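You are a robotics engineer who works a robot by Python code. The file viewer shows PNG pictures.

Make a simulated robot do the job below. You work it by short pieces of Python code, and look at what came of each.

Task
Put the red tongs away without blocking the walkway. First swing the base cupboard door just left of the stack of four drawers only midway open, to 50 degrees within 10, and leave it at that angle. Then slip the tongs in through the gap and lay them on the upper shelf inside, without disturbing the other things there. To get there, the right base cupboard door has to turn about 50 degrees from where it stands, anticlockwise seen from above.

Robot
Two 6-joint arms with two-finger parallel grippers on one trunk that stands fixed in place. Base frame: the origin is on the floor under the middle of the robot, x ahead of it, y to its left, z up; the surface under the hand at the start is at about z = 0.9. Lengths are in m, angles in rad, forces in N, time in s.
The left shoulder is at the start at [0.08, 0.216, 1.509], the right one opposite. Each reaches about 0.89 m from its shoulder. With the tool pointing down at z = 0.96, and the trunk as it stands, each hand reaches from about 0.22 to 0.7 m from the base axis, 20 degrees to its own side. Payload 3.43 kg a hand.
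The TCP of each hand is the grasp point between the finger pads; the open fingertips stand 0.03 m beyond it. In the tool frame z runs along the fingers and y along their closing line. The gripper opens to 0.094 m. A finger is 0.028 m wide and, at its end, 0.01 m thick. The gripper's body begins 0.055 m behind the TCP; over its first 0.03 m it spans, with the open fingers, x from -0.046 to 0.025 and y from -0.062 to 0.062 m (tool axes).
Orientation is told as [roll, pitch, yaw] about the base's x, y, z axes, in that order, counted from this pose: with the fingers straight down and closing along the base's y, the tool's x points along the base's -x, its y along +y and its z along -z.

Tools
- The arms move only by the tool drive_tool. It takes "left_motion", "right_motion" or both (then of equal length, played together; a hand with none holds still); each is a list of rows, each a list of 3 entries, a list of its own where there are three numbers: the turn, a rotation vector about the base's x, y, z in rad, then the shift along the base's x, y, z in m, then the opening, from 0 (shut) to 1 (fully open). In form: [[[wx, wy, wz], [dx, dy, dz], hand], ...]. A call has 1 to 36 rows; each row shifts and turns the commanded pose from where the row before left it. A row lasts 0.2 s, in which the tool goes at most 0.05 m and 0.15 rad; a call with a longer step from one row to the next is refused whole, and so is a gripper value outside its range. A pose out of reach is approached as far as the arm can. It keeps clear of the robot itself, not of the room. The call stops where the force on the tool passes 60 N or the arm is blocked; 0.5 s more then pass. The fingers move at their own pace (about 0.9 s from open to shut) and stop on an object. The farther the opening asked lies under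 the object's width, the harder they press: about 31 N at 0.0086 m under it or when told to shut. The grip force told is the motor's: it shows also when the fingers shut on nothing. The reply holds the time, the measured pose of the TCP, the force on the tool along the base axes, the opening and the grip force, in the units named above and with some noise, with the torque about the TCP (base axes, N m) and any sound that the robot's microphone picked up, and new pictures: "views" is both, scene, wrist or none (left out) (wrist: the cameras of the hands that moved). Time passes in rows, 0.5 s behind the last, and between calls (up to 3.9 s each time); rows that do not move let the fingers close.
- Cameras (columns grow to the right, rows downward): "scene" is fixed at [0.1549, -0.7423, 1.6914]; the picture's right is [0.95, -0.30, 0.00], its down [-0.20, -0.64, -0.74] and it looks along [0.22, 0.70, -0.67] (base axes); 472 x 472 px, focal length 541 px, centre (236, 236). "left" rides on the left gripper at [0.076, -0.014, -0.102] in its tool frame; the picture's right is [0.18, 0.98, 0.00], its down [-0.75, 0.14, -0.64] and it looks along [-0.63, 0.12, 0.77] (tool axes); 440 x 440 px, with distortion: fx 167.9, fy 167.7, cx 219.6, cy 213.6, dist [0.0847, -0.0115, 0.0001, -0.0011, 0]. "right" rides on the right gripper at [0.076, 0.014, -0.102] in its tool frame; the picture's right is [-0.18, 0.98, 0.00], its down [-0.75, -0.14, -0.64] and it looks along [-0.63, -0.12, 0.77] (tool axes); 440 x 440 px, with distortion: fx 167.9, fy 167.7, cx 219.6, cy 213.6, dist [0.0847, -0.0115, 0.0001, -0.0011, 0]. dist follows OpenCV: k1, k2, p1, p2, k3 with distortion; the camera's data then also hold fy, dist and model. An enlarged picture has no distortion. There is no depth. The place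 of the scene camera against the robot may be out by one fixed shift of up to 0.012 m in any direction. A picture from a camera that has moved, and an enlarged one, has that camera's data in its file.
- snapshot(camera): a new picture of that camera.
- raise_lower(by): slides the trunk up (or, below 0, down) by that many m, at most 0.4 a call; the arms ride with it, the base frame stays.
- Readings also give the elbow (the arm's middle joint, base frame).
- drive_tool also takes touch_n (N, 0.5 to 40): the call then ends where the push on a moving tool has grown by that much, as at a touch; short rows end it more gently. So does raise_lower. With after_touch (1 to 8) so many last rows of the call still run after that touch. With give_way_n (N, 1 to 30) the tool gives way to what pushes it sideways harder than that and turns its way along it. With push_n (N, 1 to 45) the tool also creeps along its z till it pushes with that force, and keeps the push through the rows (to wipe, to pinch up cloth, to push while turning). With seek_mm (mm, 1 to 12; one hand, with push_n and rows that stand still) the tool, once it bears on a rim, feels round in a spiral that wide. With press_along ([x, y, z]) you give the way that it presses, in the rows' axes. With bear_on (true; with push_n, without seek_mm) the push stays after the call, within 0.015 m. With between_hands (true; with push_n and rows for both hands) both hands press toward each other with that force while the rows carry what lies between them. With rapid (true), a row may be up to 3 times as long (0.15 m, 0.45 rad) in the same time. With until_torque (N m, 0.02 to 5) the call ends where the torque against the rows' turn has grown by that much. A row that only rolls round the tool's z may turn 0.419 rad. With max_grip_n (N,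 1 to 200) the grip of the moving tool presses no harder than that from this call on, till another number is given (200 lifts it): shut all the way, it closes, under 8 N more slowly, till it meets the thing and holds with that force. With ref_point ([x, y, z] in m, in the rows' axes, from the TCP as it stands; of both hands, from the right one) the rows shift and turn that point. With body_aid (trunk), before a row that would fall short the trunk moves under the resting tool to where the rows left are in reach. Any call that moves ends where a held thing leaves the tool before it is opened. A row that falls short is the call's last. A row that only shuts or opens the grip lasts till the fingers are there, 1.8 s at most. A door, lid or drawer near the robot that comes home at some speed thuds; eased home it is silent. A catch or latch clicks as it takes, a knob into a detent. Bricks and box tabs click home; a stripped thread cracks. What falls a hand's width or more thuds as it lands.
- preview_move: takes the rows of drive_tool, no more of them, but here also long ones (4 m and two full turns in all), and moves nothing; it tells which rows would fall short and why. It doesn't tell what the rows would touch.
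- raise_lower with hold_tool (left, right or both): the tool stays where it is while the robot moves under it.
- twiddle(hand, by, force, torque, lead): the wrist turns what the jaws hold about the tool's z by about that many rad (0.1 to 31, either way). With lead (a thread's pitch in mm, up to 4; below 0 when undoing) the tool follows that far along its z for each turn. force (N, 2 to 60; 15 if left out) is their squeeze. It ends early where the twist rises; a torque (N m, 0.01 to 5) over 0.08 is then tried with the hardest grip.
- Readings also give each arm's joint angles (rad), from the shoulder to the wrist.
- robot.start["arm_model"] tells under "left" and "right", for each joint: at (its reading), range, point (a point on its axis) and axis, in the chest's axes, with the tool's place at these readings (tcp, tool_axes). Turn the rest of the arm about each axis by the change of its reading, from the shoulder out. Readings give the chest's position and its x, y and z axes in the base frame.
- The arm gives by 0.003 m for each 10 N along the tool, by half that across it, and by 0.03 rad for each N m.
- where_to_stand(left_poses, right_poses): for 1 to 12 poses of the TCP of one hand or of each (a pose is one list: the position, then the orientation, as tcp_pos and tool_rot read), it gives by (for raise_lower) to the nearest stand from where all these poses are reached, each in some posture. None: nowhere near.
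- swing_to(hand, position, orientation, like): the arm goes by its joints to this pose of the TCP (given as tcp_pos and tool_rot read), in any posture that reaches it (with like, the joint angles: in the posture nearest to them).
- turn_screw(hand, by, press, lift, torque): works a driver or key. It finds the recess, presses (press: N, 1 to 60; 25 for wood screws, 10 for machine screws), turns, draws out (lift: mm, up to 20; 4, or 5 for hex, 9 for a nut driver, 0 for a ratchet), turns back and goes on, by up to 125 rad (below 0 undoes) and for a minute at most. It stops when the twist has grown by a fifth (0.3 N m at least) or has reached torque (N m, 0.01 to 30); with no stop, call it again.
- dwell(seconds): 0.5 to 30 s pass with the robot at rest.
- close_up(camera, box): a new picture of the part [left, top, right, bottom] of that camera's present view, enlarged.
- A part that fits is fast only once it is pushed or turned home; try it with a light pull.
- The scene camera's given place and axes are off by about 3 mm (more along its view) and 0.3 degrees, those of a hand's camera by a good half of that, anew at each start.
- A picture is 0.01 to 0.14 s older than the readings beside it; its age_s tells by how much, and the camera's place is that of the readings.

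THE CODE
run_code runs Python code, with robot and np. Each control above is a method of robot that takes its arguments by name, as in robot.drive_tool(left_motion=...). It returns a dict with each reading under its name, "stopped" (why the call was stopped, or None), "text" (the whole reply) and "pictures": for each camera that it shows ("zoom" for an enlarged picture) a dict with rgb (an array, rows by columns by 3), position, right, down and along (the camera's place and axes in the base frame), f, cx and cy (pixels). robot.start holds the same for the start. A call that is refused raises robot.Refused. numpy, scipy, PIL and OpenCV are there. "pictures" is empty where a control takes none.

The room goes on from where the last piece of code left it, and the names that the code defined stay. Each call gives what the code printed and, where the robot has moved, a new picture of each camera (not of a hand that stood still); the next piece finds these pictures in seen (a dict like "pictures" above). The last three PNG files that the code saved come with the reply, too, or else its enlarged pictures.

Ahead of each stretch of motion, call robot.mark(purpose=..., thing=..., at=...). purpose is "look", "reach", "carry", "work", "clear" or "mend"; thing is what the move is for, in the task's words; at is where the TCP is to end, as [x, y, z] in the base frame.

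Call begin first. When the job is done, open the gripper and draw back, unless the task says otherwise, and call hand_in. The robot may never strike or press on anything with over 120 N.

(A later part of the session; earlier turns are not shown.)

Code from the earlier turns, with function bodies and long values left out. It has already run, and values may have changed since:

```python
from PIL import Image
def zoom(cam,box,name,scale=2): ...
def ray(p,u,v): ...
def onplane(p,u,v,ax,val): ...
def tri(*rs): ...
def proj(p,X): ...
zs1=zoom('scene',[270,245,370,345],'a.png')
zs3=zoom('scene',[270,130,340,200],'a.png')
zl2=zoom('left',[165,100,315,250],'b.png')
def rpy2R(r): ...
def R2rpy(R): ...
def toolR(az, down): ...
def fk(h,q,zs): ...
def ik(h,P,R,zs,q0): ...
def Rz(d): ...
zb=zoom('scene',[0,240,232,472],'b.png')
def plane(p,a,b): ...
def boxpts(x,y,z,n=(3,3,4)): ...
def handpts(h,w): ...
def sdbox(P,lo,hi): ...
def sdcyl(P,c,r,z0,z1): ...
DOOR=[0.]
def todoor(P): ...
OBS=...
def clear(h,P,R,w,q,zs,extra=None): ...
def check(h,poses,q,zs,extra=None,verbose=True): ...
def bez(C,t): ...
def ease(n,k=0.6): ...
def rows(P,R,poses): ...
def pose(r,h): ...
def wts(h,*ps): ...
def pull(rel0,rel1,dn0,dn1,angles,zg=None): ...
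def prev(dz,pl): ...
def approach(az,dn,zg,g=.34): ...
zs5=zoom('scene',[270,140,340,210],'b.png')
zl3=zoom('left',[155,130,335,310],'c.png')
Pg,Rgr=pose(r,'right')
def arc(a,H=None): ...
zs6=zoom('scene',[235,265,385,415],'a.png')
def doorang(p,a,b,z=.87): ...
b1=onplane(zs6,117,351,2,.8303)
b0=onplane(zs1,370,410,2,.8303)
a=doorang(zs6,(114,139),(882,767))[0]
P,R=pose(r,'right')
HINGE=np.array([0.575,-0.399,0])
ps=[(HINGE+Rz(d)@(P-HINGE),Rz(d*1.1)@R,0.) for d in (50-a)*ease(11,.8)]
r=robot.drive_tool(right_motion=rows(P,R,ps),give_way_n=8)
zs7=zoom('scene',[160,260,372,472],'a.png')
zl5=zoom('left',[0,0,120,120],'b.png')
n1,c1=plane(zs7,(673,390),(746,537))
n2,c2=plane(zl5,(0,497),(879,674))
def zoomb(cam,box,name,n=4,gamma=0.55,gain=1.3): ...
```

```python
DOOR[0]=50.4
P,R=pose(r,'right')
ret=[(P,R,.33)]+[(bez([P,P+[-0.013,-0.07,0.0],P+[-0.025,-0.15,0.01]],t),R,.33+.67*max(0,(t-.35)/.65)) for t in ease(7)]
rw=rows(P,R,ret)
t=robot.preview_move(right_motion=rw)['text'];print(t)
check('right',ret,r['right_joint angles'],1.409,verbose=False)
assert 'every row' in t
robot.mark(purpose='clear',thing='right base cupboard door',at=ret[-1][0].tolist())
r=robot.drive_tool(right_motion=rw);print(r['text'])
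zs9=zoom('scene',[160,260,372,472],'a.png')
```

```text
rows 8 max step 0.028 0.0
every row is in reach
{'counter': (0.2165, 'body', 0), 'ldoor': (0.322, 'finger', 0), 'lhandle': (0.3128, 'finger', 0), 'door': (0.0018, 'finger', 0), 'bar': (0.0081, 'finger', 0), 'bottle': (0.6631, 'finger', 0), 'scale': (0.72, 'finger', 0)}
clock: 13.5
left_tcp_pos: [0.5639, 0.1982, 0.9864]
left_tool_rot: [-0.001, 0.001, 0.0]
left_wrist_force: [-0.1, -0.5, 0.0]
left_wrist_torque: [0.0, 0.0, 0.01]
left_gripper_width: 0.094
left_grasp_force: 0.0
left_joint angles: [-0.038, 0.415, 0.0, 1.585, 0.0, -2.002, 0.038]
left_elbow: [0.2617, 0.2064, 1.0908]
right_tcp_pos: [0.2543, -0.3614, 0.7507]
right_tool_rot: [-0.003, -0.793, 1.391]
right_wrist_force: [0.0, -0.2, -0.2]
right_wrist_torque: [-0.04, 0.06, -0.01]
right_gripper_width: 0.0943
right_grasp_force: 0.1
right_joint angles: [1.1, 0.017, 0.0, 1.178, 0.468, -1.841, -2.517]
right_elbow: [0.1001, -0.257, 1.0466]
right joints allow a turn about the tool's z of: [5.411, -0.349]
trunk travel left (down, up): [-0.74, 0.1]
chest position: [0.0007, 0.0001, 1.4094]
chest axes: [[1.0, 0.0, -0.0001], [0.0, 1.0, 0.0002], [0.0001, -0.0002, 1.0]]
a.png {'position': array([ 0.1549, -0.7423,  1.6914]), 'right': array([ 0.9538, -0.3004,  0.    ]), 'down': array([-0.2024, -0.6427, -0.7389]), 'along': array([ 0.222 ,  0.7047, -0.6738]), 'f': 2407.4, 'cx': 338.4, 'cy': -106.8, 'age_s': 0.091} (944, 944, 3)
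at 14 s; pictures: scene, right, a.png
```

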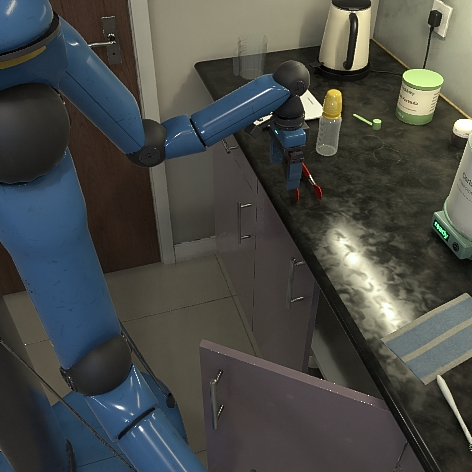

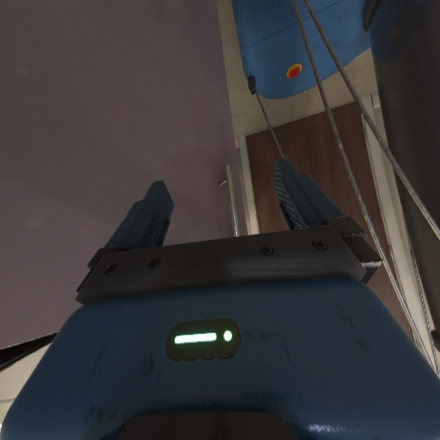

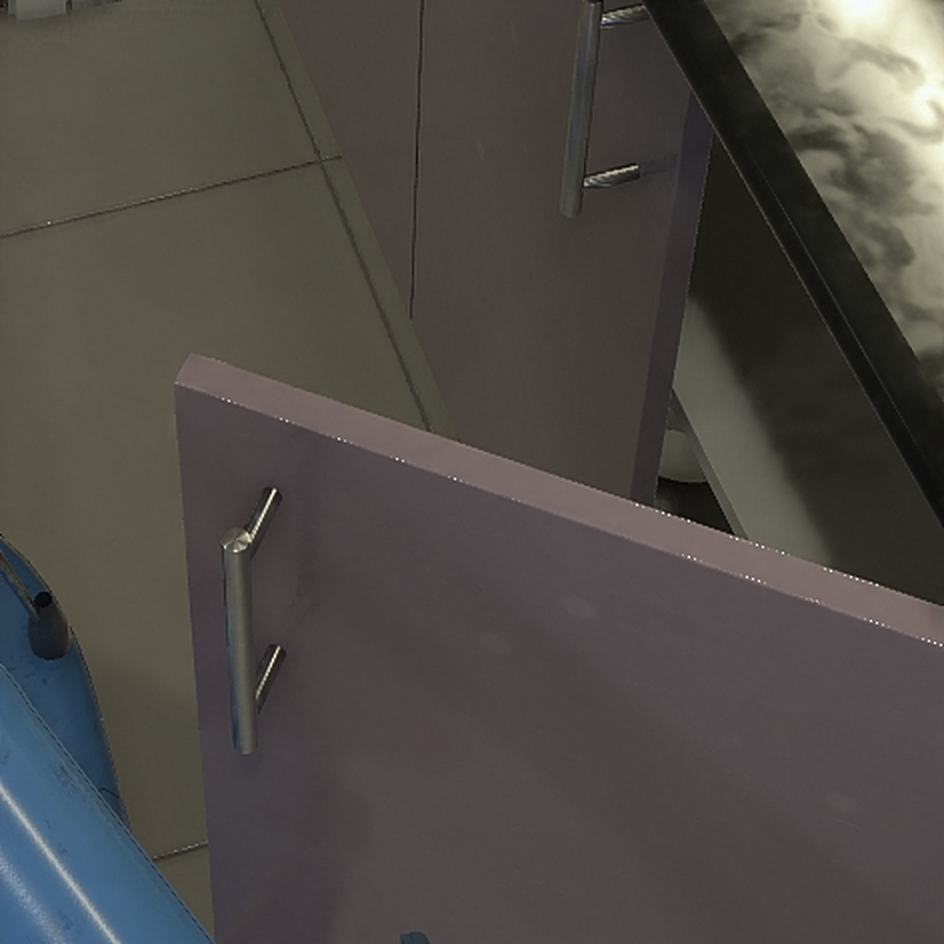

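```python
OBS['shelf']=lambda P:sdbox(P,[.602,-.385,.482],[1.13,.385,.502])
OBS['side']=lambda P:sdbox(P,[.594,-.402,.12],[1.15,-.38,.87])
OBS['rail']=lambda P:sdbox(P,[.594,-.4,.84],[1.15,.4,.87])
OBS['tongs']=lambda P:sdbox(P,[.58,.135,.9],[.652,.37,.928])
AZ=-97.3;DN=48
Rt=toolR(AZ,DN);GT=np.array([0.628,0.272,0.9345]);HOV=GT+[0.001,0.008,0.052]
PL,RL=pose(r,'left')
pathL=[(bez([PL,(PL+HOV)/2+[-.01,.01,0.005],HOV],t),toolR(AZ*t,90-(90-DN)*t),1-.28*t) for t in ease(17,.4)]
q=check('left',pathL,r['left_joint angles'],1.409)
print(robot.preview_move(left_motion=rows(PL,RL,pathL))['text'])
q=check('left',[(GT,Rt,.72)],q,1.379)
# placement candidates
for zs in (1.05,1.0,.95):
  for P_,az in (([.70,-.16,.537],-40),([.72,-.17,.537],-40),([.69,-.15,.537],-55)):
    print(zs,az);check('left',[(np.array(P_),toolR(az,DN),.6)],[-.6,.5,0,1,0,-1,0],zs)
```

```text
0 [0.566 0.202 0.987] [-0.03  0.4   1.61  0.   -1.98 -0.04] err 0.0000
1 [0.568 0.207 0.987] [-0.01  0.39  1.63  0.01 -1.95 -0.13] err 0.0000
2 [0.571 0.212 0.988] [ 0.    0.38  1.65  0.03 -1.92 -0.23] err 0.0000
3 [0.574 0.217 0.988] [ 0.02  0.36  1.66  0.05 -1.89 -0.34] err 0.0000
4 [0.577 0.223 0.988] [ 0.05  0.36  1.67  0.09 -1.86 -0.46] err 0.0000
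5 [0.581 0.229 0.989] [ 0.09  0.35  1.68  0.15 -1.83 -0.59] err 0.0000
6 [0.585 0.235 0.989] [ 0.12  0.35  1.67  0.21 -1.81 -0.72] err 0.0000
7 [0.589 0.241 0.989] [ 0.16  0.36  1.64  0.28 -1.79 -0.86] err 0.0000
8 [0.594 0.247 0.989] [ 0.2   0.38  1.6   0.36 -1.78 -1.  ] err 0.0000
9 [0.599 0.252 0.989] [ 0.23  0.41  1.54  0.43 -1.79 -1.13] err 0.0000
10 [0.603 0.258 0.989] [ 0.26  0.44  1.47  0.5  -1.8  -1.27] err 0.0000
11 [0.608 0.263 0.988] [ 0.29  0.49  1.38  0.56 -1.81 -1.39] err 0.0000
12 [0.613 0.267 0.988] [ 0.31  0.54  1.28  0.61 -1.83 -1.52] err 0.0000
13 [0.618 0.271 0.988] [ 0.32  0.59  1.16  0.64 -1.85 -1.63] err 0.0000
14 [0.622 0.275 0.987] [ 0.33  0.66  1.04  0.66 -1.86 -1.74] err 0.0000
15 [0.626 0.278 0.987] [ 0.34  0.72  0.91  0.67 -1.87 -1.84] err 0.0000
16 [0.629 0.28  0.986] [ 0.34  0.79  0.77  0.67 -1.87 -1.94] err 0.0000
{'counter': (0.0548, 'finger', 16), 'ldoor': (0.0888, 'finger', 16), 'lhandle': (0.1575, 'finger', 0), 'door': (0.3443, 'upper', 0), 'bar': (0.4194, 'upper', 0), 'bottle': (0.0177, 'body', 16), 'scale': (0.0787, 'cam', 16), 'shelf': (0.4528, 'finger', 16), 'side': (0.532, 'finger', 0), 'rail': (0.0848, 'finger', 16), 'tongs': (0.0268, 'finger', 16)}
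rows 17 max step 0.007 0.13
every row is in reach
0 [0.628 0.272 0.934] [ 0.33  0.79  0.7   0.67 -1.8  -1.97] err 0.0000
{'counter': (0.0028, 'finger', 0), 'ldoor': (0.0368, 'finger', 0), 'lhandle': (0.2152, 'finger', 0), 'door': (0.4613, 'upper', 0), 'bar': (0.5367, 'upper', 0), 'bottle': (0.0176, 'body', 0), 'scale': (0.0409, 'cam', 0), 'shelf': (0.4008, 'finger', 0), 'side': (0.6184, 'finger', 0), 'rail': (0.0328, 'finger', 0), 'tongs': (-0.0119, 'finger', 0)}
1.05 -40
0 [ 0.7   -0.16   0.537] [-0.51  0.92  0.22  0.3  -0.42 -0.42] err 0.0067
{'counter': (0.0577, 'fore', 0), 'ldoor': (0.0018, 'fore', 0), 'lhandle': (0.0142, 'fore', 0), 'door': (0.1414, 'upper', 0), 'bar': (0.2076, 'upper', 0), 'bottle': (0.3678, 'fore', 0), 'scale': (0.3985, 'upper', 0), 'shelf': (0.0033, 'finger', 0), 'side': (0.1711, 'finger', 0), 'rail': (0.0728, 'fore', 0), 'tongs': (0.1601, 'fore', 0)}
1.05 -40
0 [ 0.72  -0.17   0.537] [-0.51  0.93  0.22  0.29 -0.4  -0.4 ] err 0.0250
{'counter': (0.0527, 'fore', 0), 'ldoor': (0.0029, 'fore', 0), 'lhandle': (0.0149, 'fore', 0), 'door': (0.1407, 'upper', 0), 'bar': (0.2071, 'upper', 0), 'bottle': (0.3667, 'fore', 0), 'scale': (0.3986, 'upper', 0), 'shelf': (0.0033, 'finger', 0), 'side': (0.1611, 'finger', 0), 'rail': (0.0674, 'fore', 0), 'tongs': (0.1578, 'fore', 0)}
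1.05 -55
0 [ 0.69  -0.15   0.537] [-0.45  0.92  0.22  0.65 -0.56 -0.97] err 0.0055
{'counter': (0.051, 'fore', 0), 'ldoor': (-0.0323, 'fore', 0), 'lhandle': (-0.0158, 'fore', 0), 'door': (0.1609, 'upper', 0), 'bar': (0.2267, 'upper', 0), 'bottle': (0.3415, 'fore', 0), 'scale': (0.379, 'upper', 0), 'shelf': (0.0033, 'finger', 0), 'side': (0.1831, 'finger', 0), 'rail': (0.0644, 'fore', 0), 'tongs': (0.1396, 'fore', 0)}
1.0 -40
0 [ 0.7   -0.16   0.537] [-0.51  0.77  0.67  0.19 -0.73 -0.28] err 0.0000
{'counter': (0.0976, 'fore', 0), 'ldoor': (0.0012, 'fore', 0), 'lhandle': (0.0143, 'fore', 0), 'door': (0.1493, 'upper', 0), 'bar': (0.2115, 'fore', 0), 'bottle': (0.3843, 'fore', 0), 'scale': (0.414, 'upper', 0), 'shelf': (0.0033, 'finger', 0), 'side': (0.1711, 'finger', 0), 'rail': (0.0928, 'fore', 0), 'tongs': (0.1961, 'fore', 0)}
1.0 -40
0 [ 0.72  -0.17   0.537] [-0.51  1.    0.22  0.26 -0.5  -0.37] err 0.0020
{'counter': (0.0586, 'fore', 0), 'ldoor': (0.0007, 'fore', 0), 'lhandle': (0.013, 'fore', 0), 'door': (0.1403, 'upper', 0), 'bar': (0.2038, 'upper', 0), 'bottle': (0.3676, 'fore', 0), 'scale': (0.3993, 'upper', 0), 'shelf': (0.0033, 'finger', 0), 'side': (0.1611, 'finger', 0), 'rail': (0.0684, 'fore', 0), 'tongs': (0.1622, 'fore', 0)}
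1.0 -55
0 [ 0.69  -0.15   0.537] [-0.45  0.76  0.69  0.46 -0.84 -0.72] err 0.0000
{'counter': (0.0946, 'fore', 0), 'ldoor': (-0.0337, 'fore', 0), 'lhandle': (-0.0161, 'fore', 0), 'door': (0.167, 'upper', 0), 'bar': (0.2331, 'upper', 0), 'bottle': (0.3569, 'fore', 0), 'scale': (0.3996, 'upper', 0), 'shelf': (0.0033, 'finger', 0), 'side': (0.1831, 'finger', 0), 'rail': (0.0896, 'fore', 0), 'tongs': (0.1782, 'fore', 0)}
0.95 -40
0 [ 0.7   -0.16   0.537] [-0.51  0.73  0.9   0.16 -0.92 -0.24] err 0.0000
{'counter': (0.1152, 'fore', 0), 'ldoor': (0.0011, 'fore', 0), 'lhandle': (0.0146, 'fore', 0), 'door': (0.1519, 'fore', 0), 'bar': (0.2116, 'fore', 0), 'bottle': (0.393, 'fore', 0), 'scale': (0.4293, 'upper', 0), 'shelf': (0.0033, 'finger', 0), 'side': (0.1711, 'finger', 0), 'rail': (0.0987, 'fore', 0), 'tongs': (0.2161, 'fore', 0)}
0.95 -40
0 [ 0.72  -0.17   0.537] [-0.51  0.84  0.69  0.17 -0.82 -0.26] err 0.0000
{'counter': (0.1034, 'fore', 0), 'ldoor': (0.0001, 'fore', 0), 'lhandle': (0.0136, 'fore', 0), 'door': (0.1452, 'upper', 0), 'bar': (0.2108, 'upper', 0), 'bottle': (0.3865, 'fore', 0), 'scale': (0.4186, 'upper', 0), 'shelf': (0.0033, 'finger', 0), 'side': (0.1611, 'finger', 0), 'rail': (0.0929, 'fore', 0), 'tongs': (0.2031, 'fore', 0)}
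0.95 -55
0 [ 0.69  -0.15   0.537] [-0.45  0.73  0.91  0.4  -1.01 -0.62] err 0.0000
{'counter': (0.1149, 'fore', 0), 'ldoor': (-0.0337, 'fore', 0), 'lhandle': (-0.0167, 'fore', 0), 'door': (0.1691, 'upper', 0), 'bar': (0.2353, 'fore', 0), 'bottle': (0.3636, 'fore', 0), 'scale': (0.4176, 'upper', 0), 'shelf': (0.0033, 'finger', 0), 'side': (0.1831, 'finger', 0), 'rail': (0.0976, 'fore', 0), 'tongs': (0.1983, 'fore', 0)}
at 14 s; pictures: scene
```

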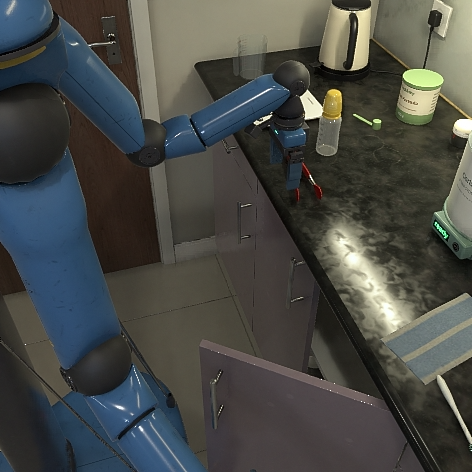

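```python
DN=46
Rt=toolR(AZ,DN);GT=np.array([0.628,0.274,0.9340]);HOV=GT+[0.0,0.004,0.052]
pathL=[(bez([PL,(PL+HOV)/2+[-.01,.01,0.005],HOV],t),toolR(AZ*t,90-(90-DN)*t),1-.28*t) for t in ease(17,.4)]
q=check('left',pathL,r['left_joint angles'],1.409,verbose=False)
rw=rows(PL,RL,pathL);t=robot.preview_move(left_motion=rw)['text'];print(t);assert 'every row' in t
robot.mark(purpose='reach',thing='red tongs',at=GT.tolist())
r=robot.drive_tool(left_motion=rw);print(r['text'])
zl6=zoom('left',[110,40,330,260],'a.png')
zs10=zoom('scene',[250,90,370,210],'b.png')
```

```text
{'counter': (0.0547, 'finger', 16), 'ldoor': (0.0887, 'finger', 16), 'lhandle': (0.1574, 'finger', 0), 'door': (0.3442, 'upper', 0), 'bar': (0.4193, 'upper', 0), 'bottle': (0.0184, 'body', 16), 'scale': (0.0737, 'cam', 16), 'shelf': (0.4527, 'finger', 16), 'side': (0.5319, 'finger', 0), 'rail': (0.0847, 'finger', 16), 'tongs': (0.0267, 'finger', 16)}
rows 17 max step 0.007 0.131
every row is in reach
clock: 17.6
left_tcp_pos: [0.6279, 0.2759, 0.9863]
left_tool_rot: [-0.004, -0.766, -1.694]
left_wrist_force: [0.1, -0.5, -0.1]
left_wrist_torque: [0.0, 0.03, 0.0]
left_gripper_width: 0.0679
left_grasp_force: 0.1
left_joint angles: [0.342, 0.798, 0.0, 0.74, 0.703, -1.866, -1.941]
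left_elbow: [0.3484, 0.3143, 1.1804]
right_tcp_pos: [0.2543, -0.3602, 0.7524]
right_tool_rot: [-0.003, -0.794, 1.391]
right_wrist_force: [-0.3, 0.0, -0.5]
right_wrist_torque: [0.03, -0.02, -0.04]
right_gripper_width: 0.0943
right_grasp_force: 0.0
right_joint angles: [1.098, 0.012, 0.0, 1.185, 0.468, -1.843, -2.513]
right_elbow: [0.0988, -0.2536, 1.0491]
left joints allow a turn about the tool's z of: [1.047, -4.887]
trunk travel left (down, up): [-0.74, 0.1]
chest position: [0.0006, 0.0003, 1.4094]
chest axes: [[1.0, 0.0, 0.0], [0.0, 1.0, 0.0001], [0.0, -0.0001, 1.0]]
a.png {'position': array([0.6288, 0.4028, 1.0072]), 'right': array([ 0.9915,  0.0083, -0.1294]), 'down': array([ 0.1294, -0.1134,  0.985 ]), 'along': array([-0.0065, -0.9935, -0.1134]), 'f': 696.8, 'cx': 437.4, 'cy': 681.4, 'age_s': 0.08} (880, 880, 3)
b.png {'position': array([ 0.1549, -0.7423,  1.6914]), 'right': array([ 0.9538, -0.3004,  0.    ]), 'down': array([-0.2024, -0.6427, -0.7389]), 'along': array([ 0.222 ,  0.7047, -0.6738]), 'f': 4253.0, 'cx': -110.2, 'cy': 1148.6, 'age_s': 0.097} (944, 944, 3)
at 18 s; pictures: scene, left, a.png, b.png
```

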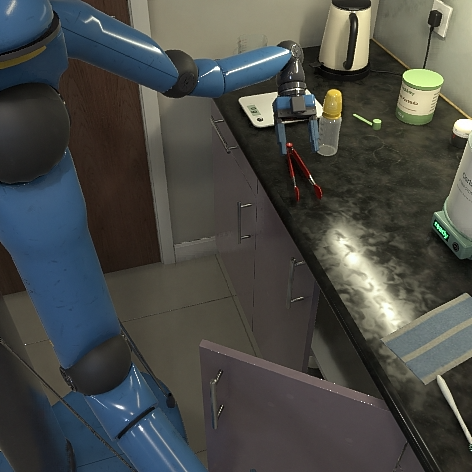

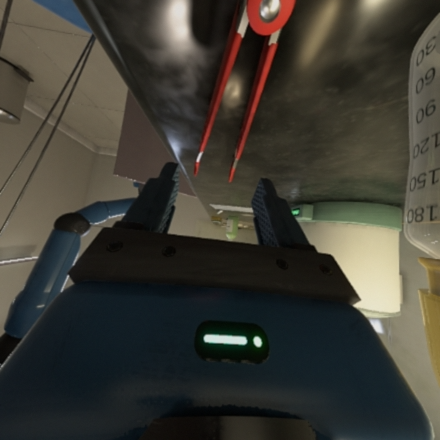

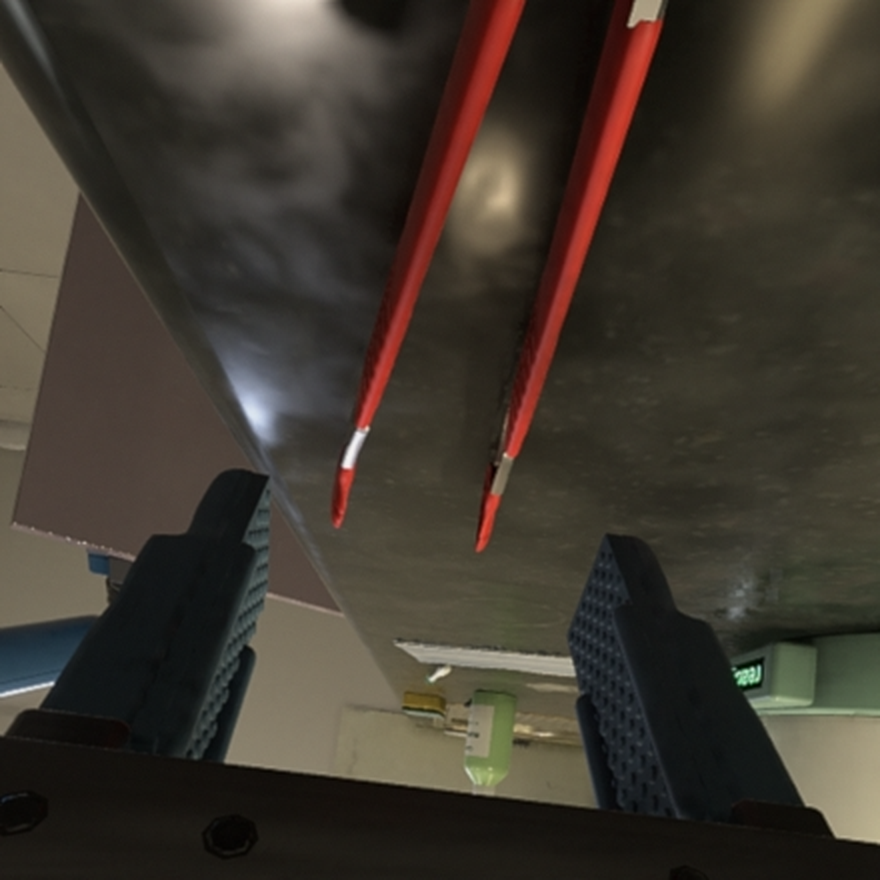

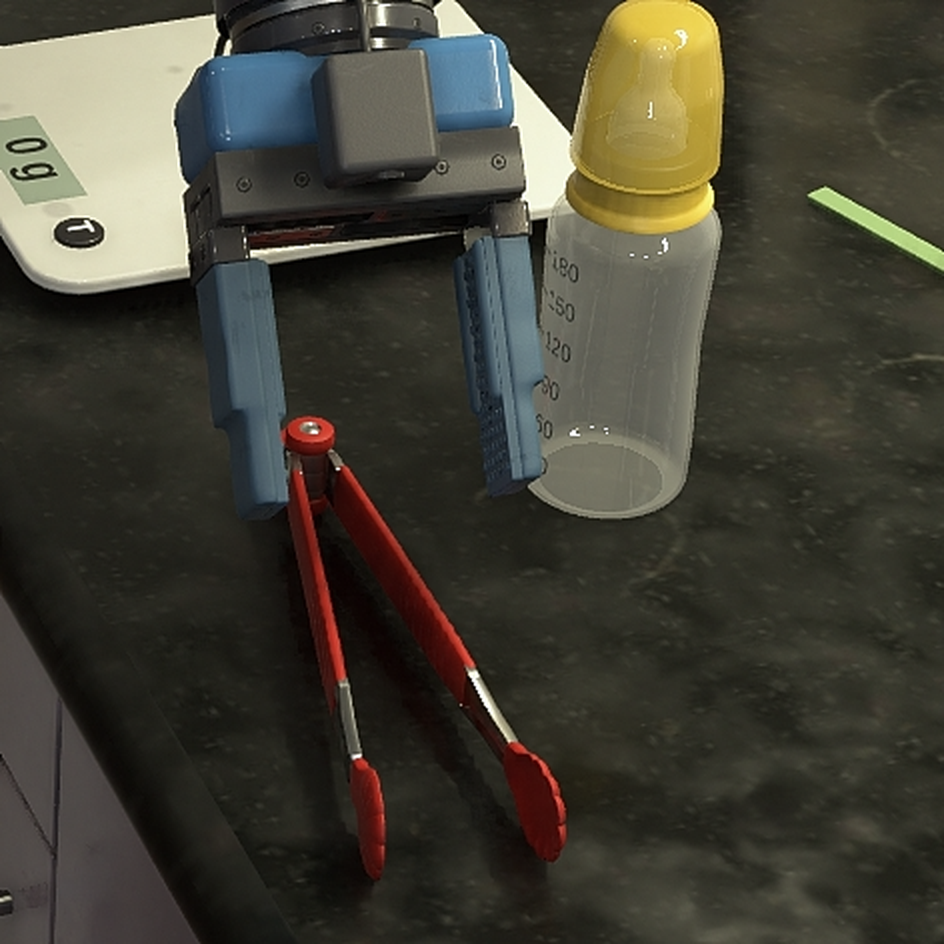

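```python
a1=tri(ray(zl6,362,428),ray(zl2,399,377),ray(zl3,405,349));a2=tri(ray(zl6,508,457),ray(zl2,352,494),ray(zl3,350,463))
pv=tri(ray(seen['left'],270,8),ray(zl2,758,563),ray(zs10,311,429))
print(a1,a2,pv)
print('tips',tri(ray(zl6,337,526),ray(zl3,88,232)),tri(ray(zl6,480,550),ray(zl3,58,417)))
m=(onplane(zl6,362,428,2,.921)+onplane(zl6,508,457,2,.921))/2;pv2=onplane(seen['left'],270,8,2,.928)
print(m,pv2,np.degrees(np.arctan2(*(m-pv2)[[1,0]])), 'x at .274',m[0]+(pv2[0]-m[0])*(.274-m[1])/(pv2[1]-m[1]))
P,R=pose(r,'left')
print('finger corners',proj(zl6,[P+R@[.014,s*.034,.03] for s in(-1,1)]),proj(zs10,[P+R@[.014,s*.039,.03] for s in(-1,1)]))
```

```text
(array([0.6002, 0.2259, 0.9231]), [0.0014155187878121195, 0.0014303910408377978, 0.0007795675564322921]) (array([0.6395, 0.2205, 0.9233]), [0.0009455670879757487, 0.001048807340077525, 0.0009784617760789228]) (array([0.6389, 0.3474, 0.9281]), [0.002492291796902141, 0.0009892967172755681, 0.0034700264477253717])
tips (array([0.5822, 0.151 , 0.9253]), [0.0003689316280688507, 0.00036893162806887335]) (array([0.6366, 0.1442, 0.9253]), [0.00017601272014876402, 0.00017601272014893275])
[0.6187 0.2202 0.921 ] [0.6365 0.3483 0.928 ] -97.89738833949747 x at .274 0.6261984931732704
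finger corners [[285.8896 475.6414]
 [611.9543 532.1528]] [[243.9348 515.8008]
 [489.141  491.0925]]
at 18 s; pictures: none, as the robot has not moved
```

```python
GT=np.array([0.6268,0.274,0.9350]);Rt=toolR(-97.6,DN)
r=robot.raise_lower(by=-0.032);print(r['left_tcp_pos'],r['stopped'],r['left_wrist_force'])
P,R=pose(r,'left')
r=robot.drive_tool(left_motion=rows(P,R,[(P+(GT-P)*t,Rt,.72) for t in(.4,.75,1)]),touch_n=4);print(r['left_tcp_pos'],r['stopped'],r['left_wrist_force'])
if not r['stopped']:
    r=robot.drive_tool(left_motion=[[[0,0,0],[0,0,0],0]],max_grip_n=25)
print(r['text'])
zs11=zoom('scene',[260,110,360,210],'a.png')
```

```text
[0.6279, 0.2756, 0.9541] None [0.5, -0.1, 0.5]
rows 3 max step 0.008 0.007
[0.6281, 0.2745, 0.935] None [0.0, -0.2, -0.2]
clock: 22.5
left_tcp_pos: [0.6258, 0.2742, 0.9369]
left_tool_rot: [0.007, -0.768, -1.714]
left_wrist_force: [-1.9, -0.6, 3.8]
left_mean force: [-0.07, -0.12, 1.37]
left_wrist_torque: [0.01, 0.03, -0.04]
left_gripper_width: 0.0132
left_grasp_force: 21.5
left_joint angles: [0.34, 0.81, 0.0, 0.656, 0.691, -1.812, -2.0]
left_elbow: [0.3497, 0.3138, 1.1514]
right_tcp_pos: [0.2541, -0.3615, 0.72]
right_tool_rot: [-0.005, -0.794, 1.393]
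right_wrist_force: [0.9, -0.3, 0.0]
right_mean force: [0.05, 0.15, 0.08]
right_wrist_torque: [0.03, 0.02, 0.03]
right_gripper_width: 0.0943
right_grasp_force: 0.0
right_joint angles: [1.098, 0.014, 0.0, 1.182, 0.466, -1.841, -2.515]
right_elbow: [0.0991, -0.2545, 1.0161]
left joints allow a turn about the tool's z of: [0.873, -4.887]
trunk travel left (down, up): [-0.708, 0.132]
chest position: [-0.0008, 0.0002, 1.3775]
chest axes: [[1.0, 0.0, 0.0002], [0.0, 1.0, 0.0002], [-0.0002, -0.0002, 1.0]]
a.png {'position': array([ 0.1549, -0.7423,  1.6914]), 'right': array([ 0.9538, -0.3004,  0.    ]), 'down': array([-0.2024, -0.6427, -0.7389]), 'along': array([ 0.222 ,  0.7047, -0.6738]), 'f': 5103.6, 'cx': -226.6, 'cy': 1189.4, 'age_s': 0.103} (944, 944, 3)
at 23 s; pictures: scene, right, left, a.png
```

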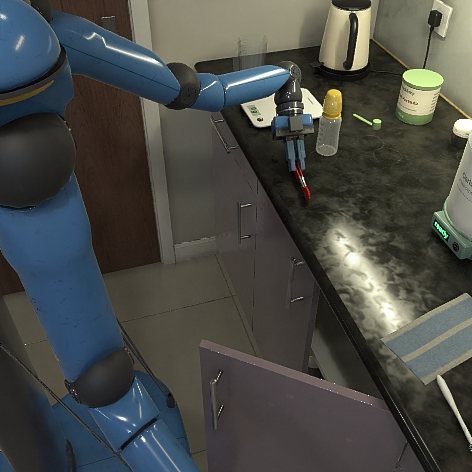

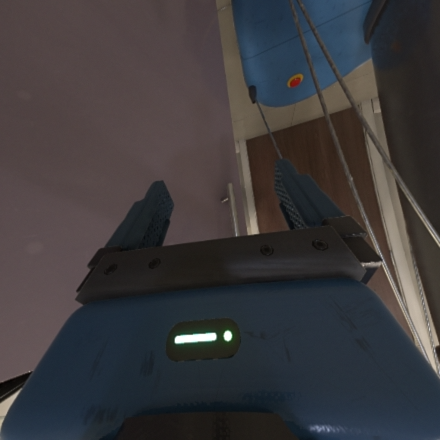

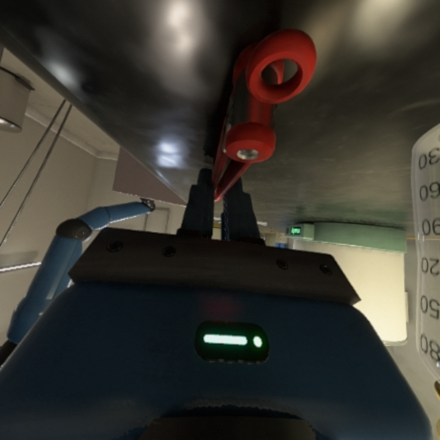

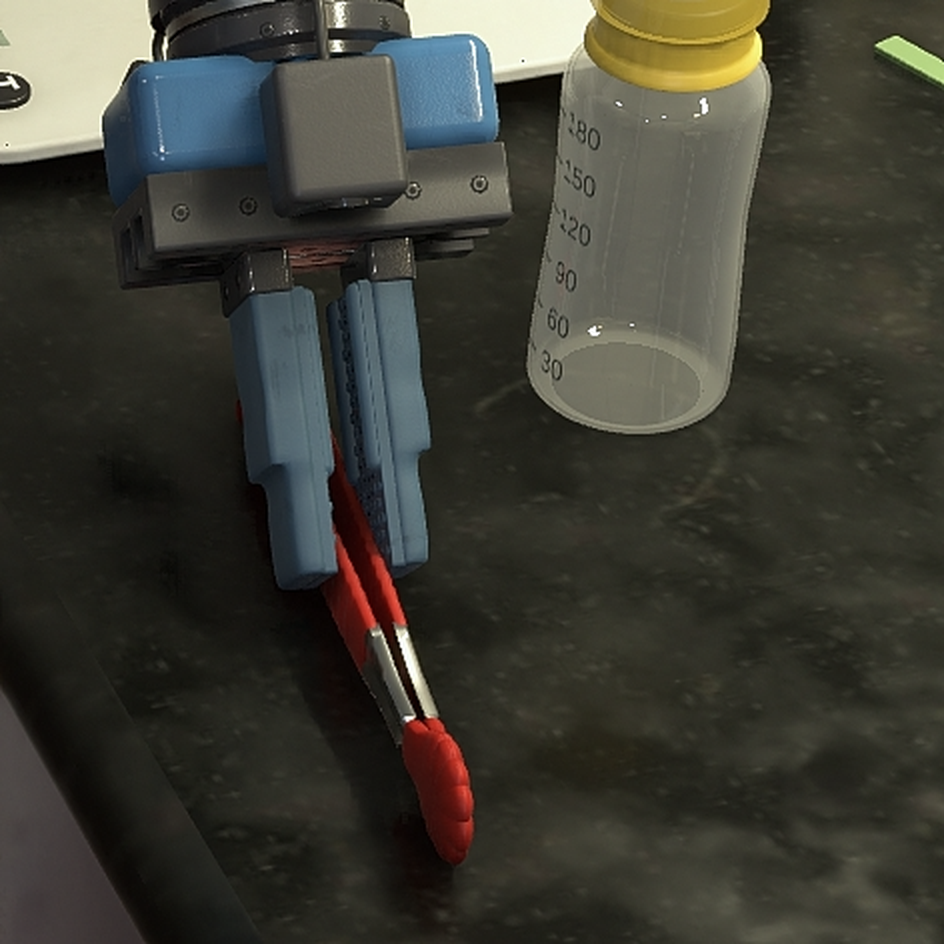

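```python
OBS.pop('tongs',None)
PL,RL=pose(r,'left');ZHOLD=PL[2]-0.9
fw=np.array([np.cos(np.radians(-97.8)),np.sin(np.radians(-97.8)),0]);lt=np.array([-fw[1],fw[0],0])
HELD=(boxpts((-.095,.137),(-.01,.01),(-ZHOLD+.001,-ZHOLD+.028),(12,2,2))@np.array([fw,lt,[0,0,1]]))@RL
W=np.array([0.395,-0.005,1.03])
def sm(x): x=np.clip(x,0,1);return x*x*(3-2*x)
carry=[(bez([PL,PL+[-.005,0,.085],[0.53,0.15,1.0],W],t),toolR(-97.8+62.8*np.clip((t-.08)/.85,0,1),DN),0.) for t in ease(15,.6)]
q=check('left',carry,r['left_joint angles'],1.3775,HELD)
rw=rows(PL,RL,carry);print(robot.preview_move(left_motion=rw)['text'])
dz=np.linspace(0,.45,10)
q=check('left',[(W-[0,0,d],carry[-1][1],.14) for d in dz],q,1.3775-dz,HELD,verbose=False)
PR,RR=pose(r,'right')
check('right',[(PR-[0,0,d],RR,1) for d in dz],r['right_joint angles'],1.3775-dz,verbose=False)
print('base outline',[onplane(zb,u,v,2,.26).round(2) for u,v in((215,675),(370,565),(520,527),(620,548),(690,612),(740,740))])
```

```text
0 [0.625 0.274 0.945] [ 0.34  0.79  0.72  0.7  -1.85 -1.97] err 0.0000
1 [0.623 0.272 0.956] [ 0.34  0.76  0.8   0.71 -1.89 -1.93] err 0.0000
2 [0.619 0.267 0.967] [ 0.34  0.69  0.97  0.75 -1.91 -1.8 ] err 0.0000
3 [0.611 0.258 0.978] [ 0.34  0.61  1.14  0.78 -1.92 -1.66] err 0.0000
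4 [0.601 0.245 0.988] [ 0.33  0.53  1.32  0.81 -1.9  -1.51] err 0.0000
5 [0.587 0.228 0.995] [ 0.31  0.43  1.5   0.81 -1.88 -1.36] err 0.0000
6 [0.569 0.205 1.002] [ 0.27  0.33  1.68  0.8  -1.83 -1.21] err 0.0000
7 [0.548 0.179 1.006] [ 0.22  0.23  1.84  0.76 -1.77 -1.05] err 0.0000
8 [0.525 0.15  1.01 ] [ 0.15  0.12  2.    0.69 -1.7  -0.9 ] err 0.0000
9 [0.5   0.119 1.013] [ 0.04  0.02  2.13  0.6  -1.62 -0.74] err 0.0000
10 [0.474 0.089 1.016] [-0.09 -0.07  2.24  0.47 -1.55 -0.56] err 0.0000
11 [0.45  0.059 1.02 ] [-0.24 -0.13  2.32  0.32 -1.48 -0.37] err 0.0000
12 [0.427 0.033 1.024] [-0.41 -0.18  2.37  0.15 -1.44 -0.18] err 0.0000
13 [0.409 0.011 1.027] [-0.53 -0.19  2.4   0.06 -1.44 -0.07] err 0.0000
14 [ 0.395 -0.005  1.03 ] [-0.61 -0.19  2.41 -0.   -1.45  0.  ] err 0.0000
{'counter': (0.0093, 'held', 0), 'ldoor': (0.0434, 'held', 0), 'lhandle': (0.12, 'held', 0), 'door': (0.2033, 'held', 14), 'bar': (0.2695, 'held', 14), 'bottle': (0.0203, 'body', 0), 'scale': (0.0425, 'cam', 0), 'shelf': (0.4073, 'held', 0), 'side': (0.3272, 'held', 14), 'rail': (0.0393, 'held', 0)}
rows 15 max step 0.04 0.112
every row is in reach
{'counter': (0.0269, 'held', 3), 'ldoor': (0.0974, 'held', 9), 'lhandle': (0.1042, 'held', 4), 'door': (0.1097, 'body', 5), 'bar': (0.1698, 'body', 6), 'bottle': (0.4012, 'body', 1), 'scale': (0.434, 'body', 4), 'shelf': (0.0984, 'held', 9), 'side': (0.3028, 'held', 9), 'rail': (0.0809, 'held', 3)}
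{'counter': (0.2443, 'body', 0), 'ldoor': (0.4284, 'finger', 9), 'lhandle': (0.4368, 'finger', 1), 'door': (0.1206, 'finger', 9), 'bar': (0.1134, 'upper', 4), 'bottle': (0.7634, 'upper', 6), 'scale': (0.7799, 'upper', 9), 'shelf': (0.2843, 'finger', 5), 'side': (0.2771, 'finger', 0), 'rail': (0.2926, 'finger', 0)}
base outline [array([-0.11,  0.21,  0.26]), array([0.01, 0.27, 0.26]), array([0.12, 0.27, 0.26]), array([0.19, 0.23, 0.26]), array([0.23, 0.16, 0.26]), array([0.24, 0.05, 0.26])]
at 23 s; pictures: scene
```

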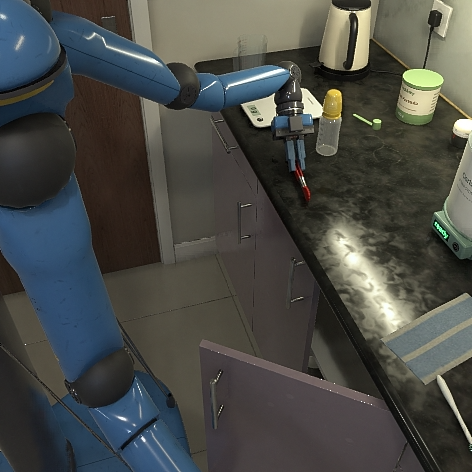

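```python
robot.mark(purpose='carry',thing='red tongs',at=[0.72,-0.195,0.537])
r=robot.drive_tool(left_motion=rw);print(r['text'])
zs12=zoom('scene',[170,130,330,290],'a.png')
```

```text
clock: 26.0
left_tcp_pos: [0.3974, -0.0042, 1.0276]
left_tool_rot: [-0.002, -0.772, -0.607]
left_wrist_force: [0.6, -0.8, -0.7]
left_wrist_torque: [0.03, 0.05, -0.01]
left_gripper_width: 0.0131
left_grasp_force: 21.2
left_joint angles: [-0.602, -0.194, 0.0, 2.409, 0.005, -1.443, -0.003]
left_elbow: [0.0526, 0.2332, 1.0148]
right_tcp_pos: [0.2543, -0.3616, 0.7206]
right_tool_rot: [-0.003, -0.794, 1.391]
right_wrist_force: [-0.8, 0.2, -0.4]
right_wrist_torque: [0.05, 0.01, 0.0]
right_gripper_width: 0.0943
right_grasp_force: 0.0
right_joint angles: [1.098, 0.012, 0.0, 1.185, 0.468, -1.843, -2.513]
right_elbow: [0.0991, -0.2545, 1.0161]
left joints allow a turn about the tool's z of: [2.967, -2.967]
trunk travel left (down, up): [-0.708, 0.132]
chest position: [-0.0004, 0.0003, 1.3775]
chest axes: [[1.0, 0.0, -0.0001], [0.0, 1.0, 0.0002], [0.0001, -0.0002, 1.0]]
a.png {'position': array([ 0.1549, -0.7423,  1.6914]), 'right': array([ 0.9538, -0.3004,  0.    ]), 'down': array([-0.2024, -0.6427, -0.7389]), 'along': array([ 0.222 ,  0.7047, -0.6738]), 'f': 3189.8, 'cx': 389.4, 'cy': 625.4, 'age_s': 0.091} (944, 944, 3)
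at 26 s; pictures: scene, left, a.png
```

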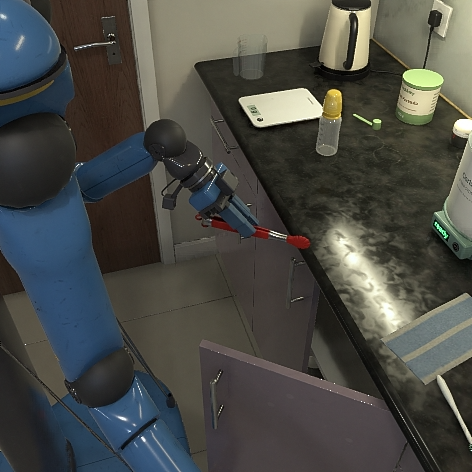

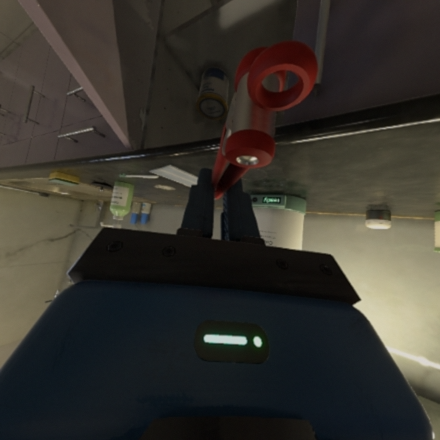

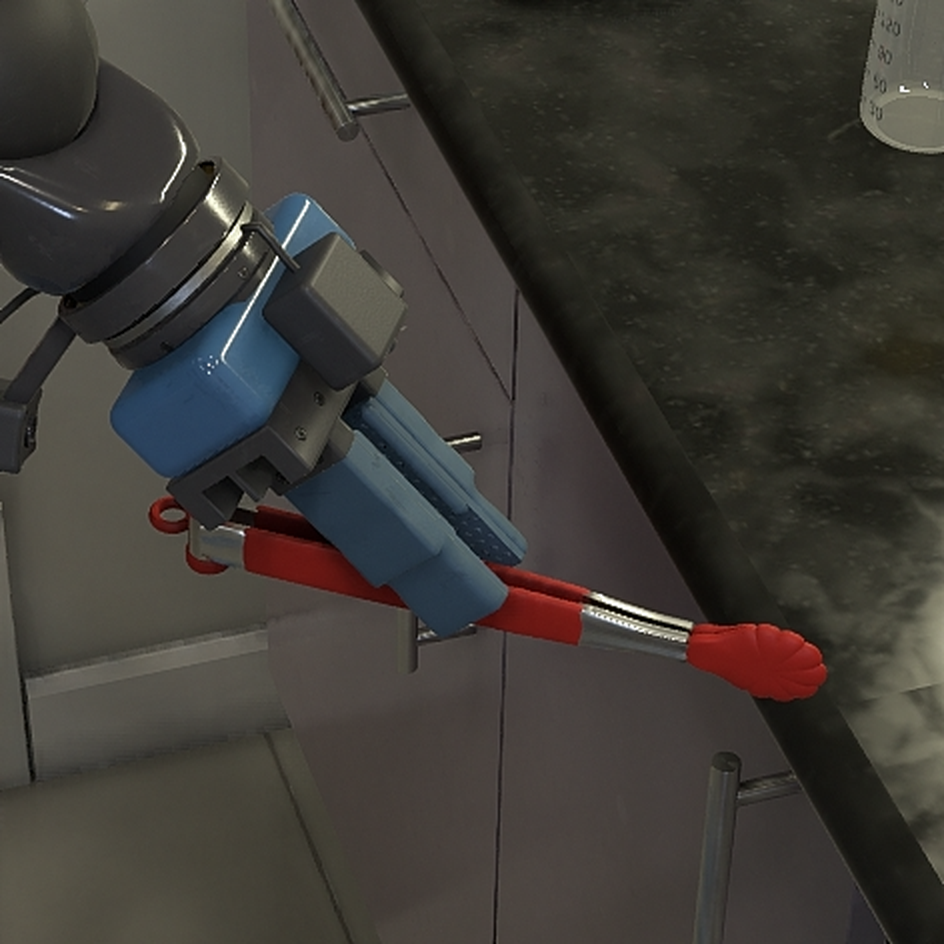

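```python
zl7=zoomb('left',[110,0,290,180],'a.png',gain=1.5)
zl7b=zoomb('left',[0,0,440,440],'b.png',gain=1.5)
P,R=pose(r,'left')
def onpl(p,u,v,P0,n):
    o,d=ray(p,u,v);return o+d*((P0-o)@n)/(d@n)
tip=onpl(zs12,827,672,P,R[:,1]);ring=onpl(zs12,150,514,P,R[:,1]);print('tip',tip,tip-P,'ring',ring,ring-P)
```

```text
tip [ 0.5084 -0.0815  0.9998] [ 0.111  -0.0773 -0.0278] ring [0.3211 0.0489 1.0075] [-0.0763  0.0531 -0.0201]
at 26 s; pictures: a.png, b.png
```

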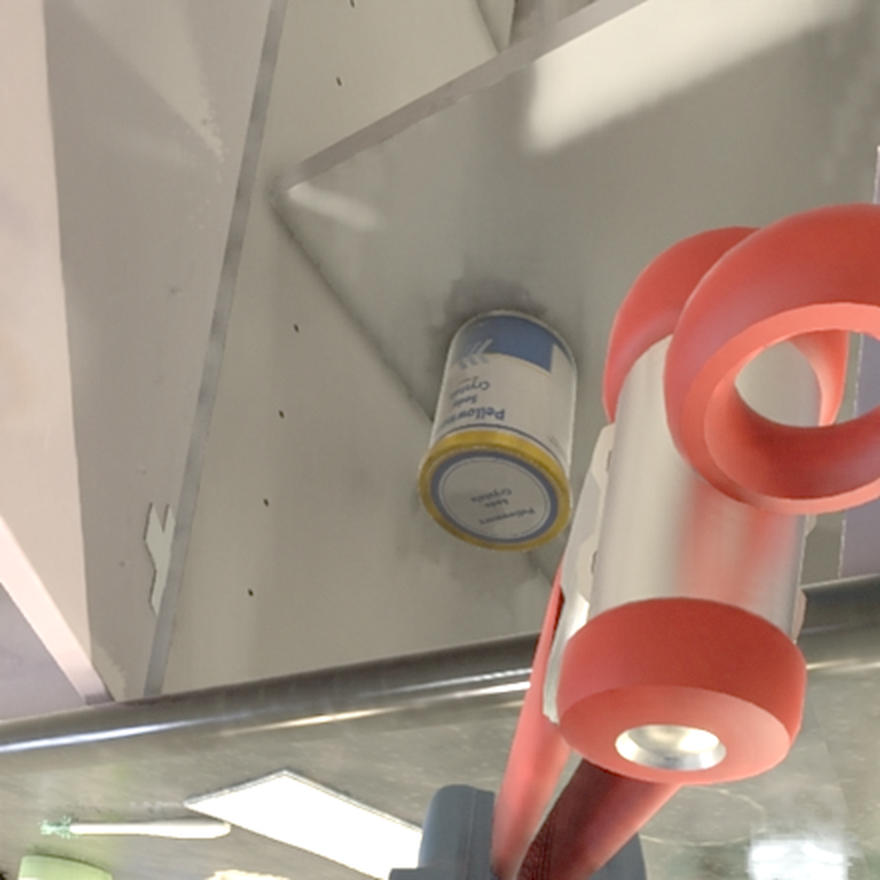

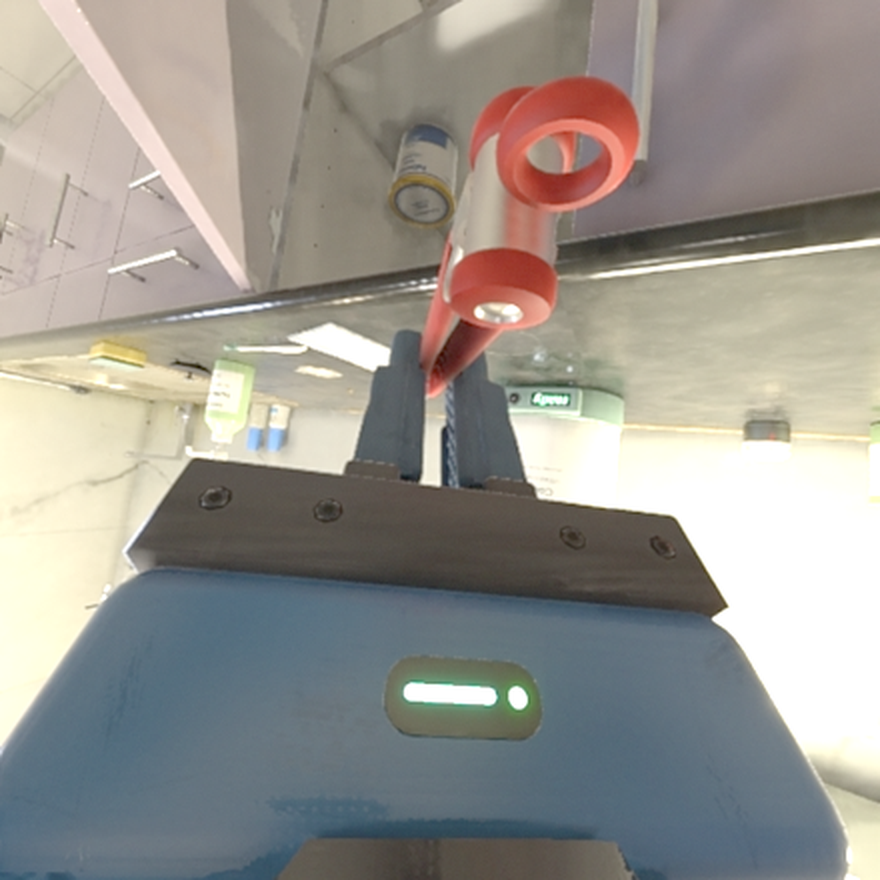

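```python
print('corner',onplane(zl7,281,192,2,.5),onplane(zl7,640,3,2,.5),'tub',[onplane(zl7,*uv,2,.5).round(3) for uv in((505,311),(450,345),(576,375))])
r=robot.raise_lower(by=-0.40);print(r['text'])
zl8=zoomb('left',[110,110,330,330],'a.png',gain=1.4)
zl8b=zoomb('left',[0,0,440,440],'b.png',gain=1.4)
zs13=zoom('scene',[160,220,400,460],'c.png')
```

```text
corner [ 0.6005 -0.3666  0.5   ] [ 0.6003 -0.1257  0.5   ] tub [array([ 0.721, -0.27 ,  0.5  ]), array([ 0.73 , -0.322,  0.5  ]), array([ 0.785, -0.244,  0.5  ])]
clock: 31.1
left_tcp_pos: [0.3958, -0.0035, 0.6281]
left_tool_rot: [-0.002, -0.772, -0.607]
left_wrist_force: [-0.4, 0.0, -1.4]
left_wrist_torque: [0.03, 0.05, 0.0]
left_gripper_width: 0.0131
left_grasp_force: 21.4
left_joint angles: [-0.604, -0.192, 0.0, 2.41, 0.005, -1.447, -0.003]
left_elbow: [0.0533, 0.234, 0.6123]
right_tcp_pos: [0.2539, -0.3609, 0.3205]
right_tool_rot: [-0.003, -0.794, 1.391]
right_wrist_force: [0.7, 0.3, 0.3]
right_wrist_torque: [-0.01, -0.03, 0.01]
right_gripper_width: 0.0943
right_grasp_force: 0.1
right_joint angles: [1.098, 0.012, 0.0, 1.187, 0.468, -1.845, -2.513]
right_elbow: [0.0973, -0.2532, 0.6166]
trunk travel left (down, up): [-0.308, 0.532]
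chest position: [0.0006, 0.0005, 0.9763]
chest axes: [[1.0, 0.0, -0.0002], [0.0, 1.0, 0.0001], [0.0002, -0.0001, 1.0]]
c.png {'position': array([ 0.1549, -0.7423,  1.6914]), 'right': array([ 0.9538, -0.3004,  0.    ]), 'down': array([-0.2024, -0.6427, -0.7389]), 'along': array([ 0.222 ,  0.7047, -0.6738]), 'f': 2126.4, 'cx': 299.0, 'cy': 63.0, 'age_s': 0.104} (944, 944, 3)
at 31 s; pictures: scene, right, left, a.png, b.png, c.png
```

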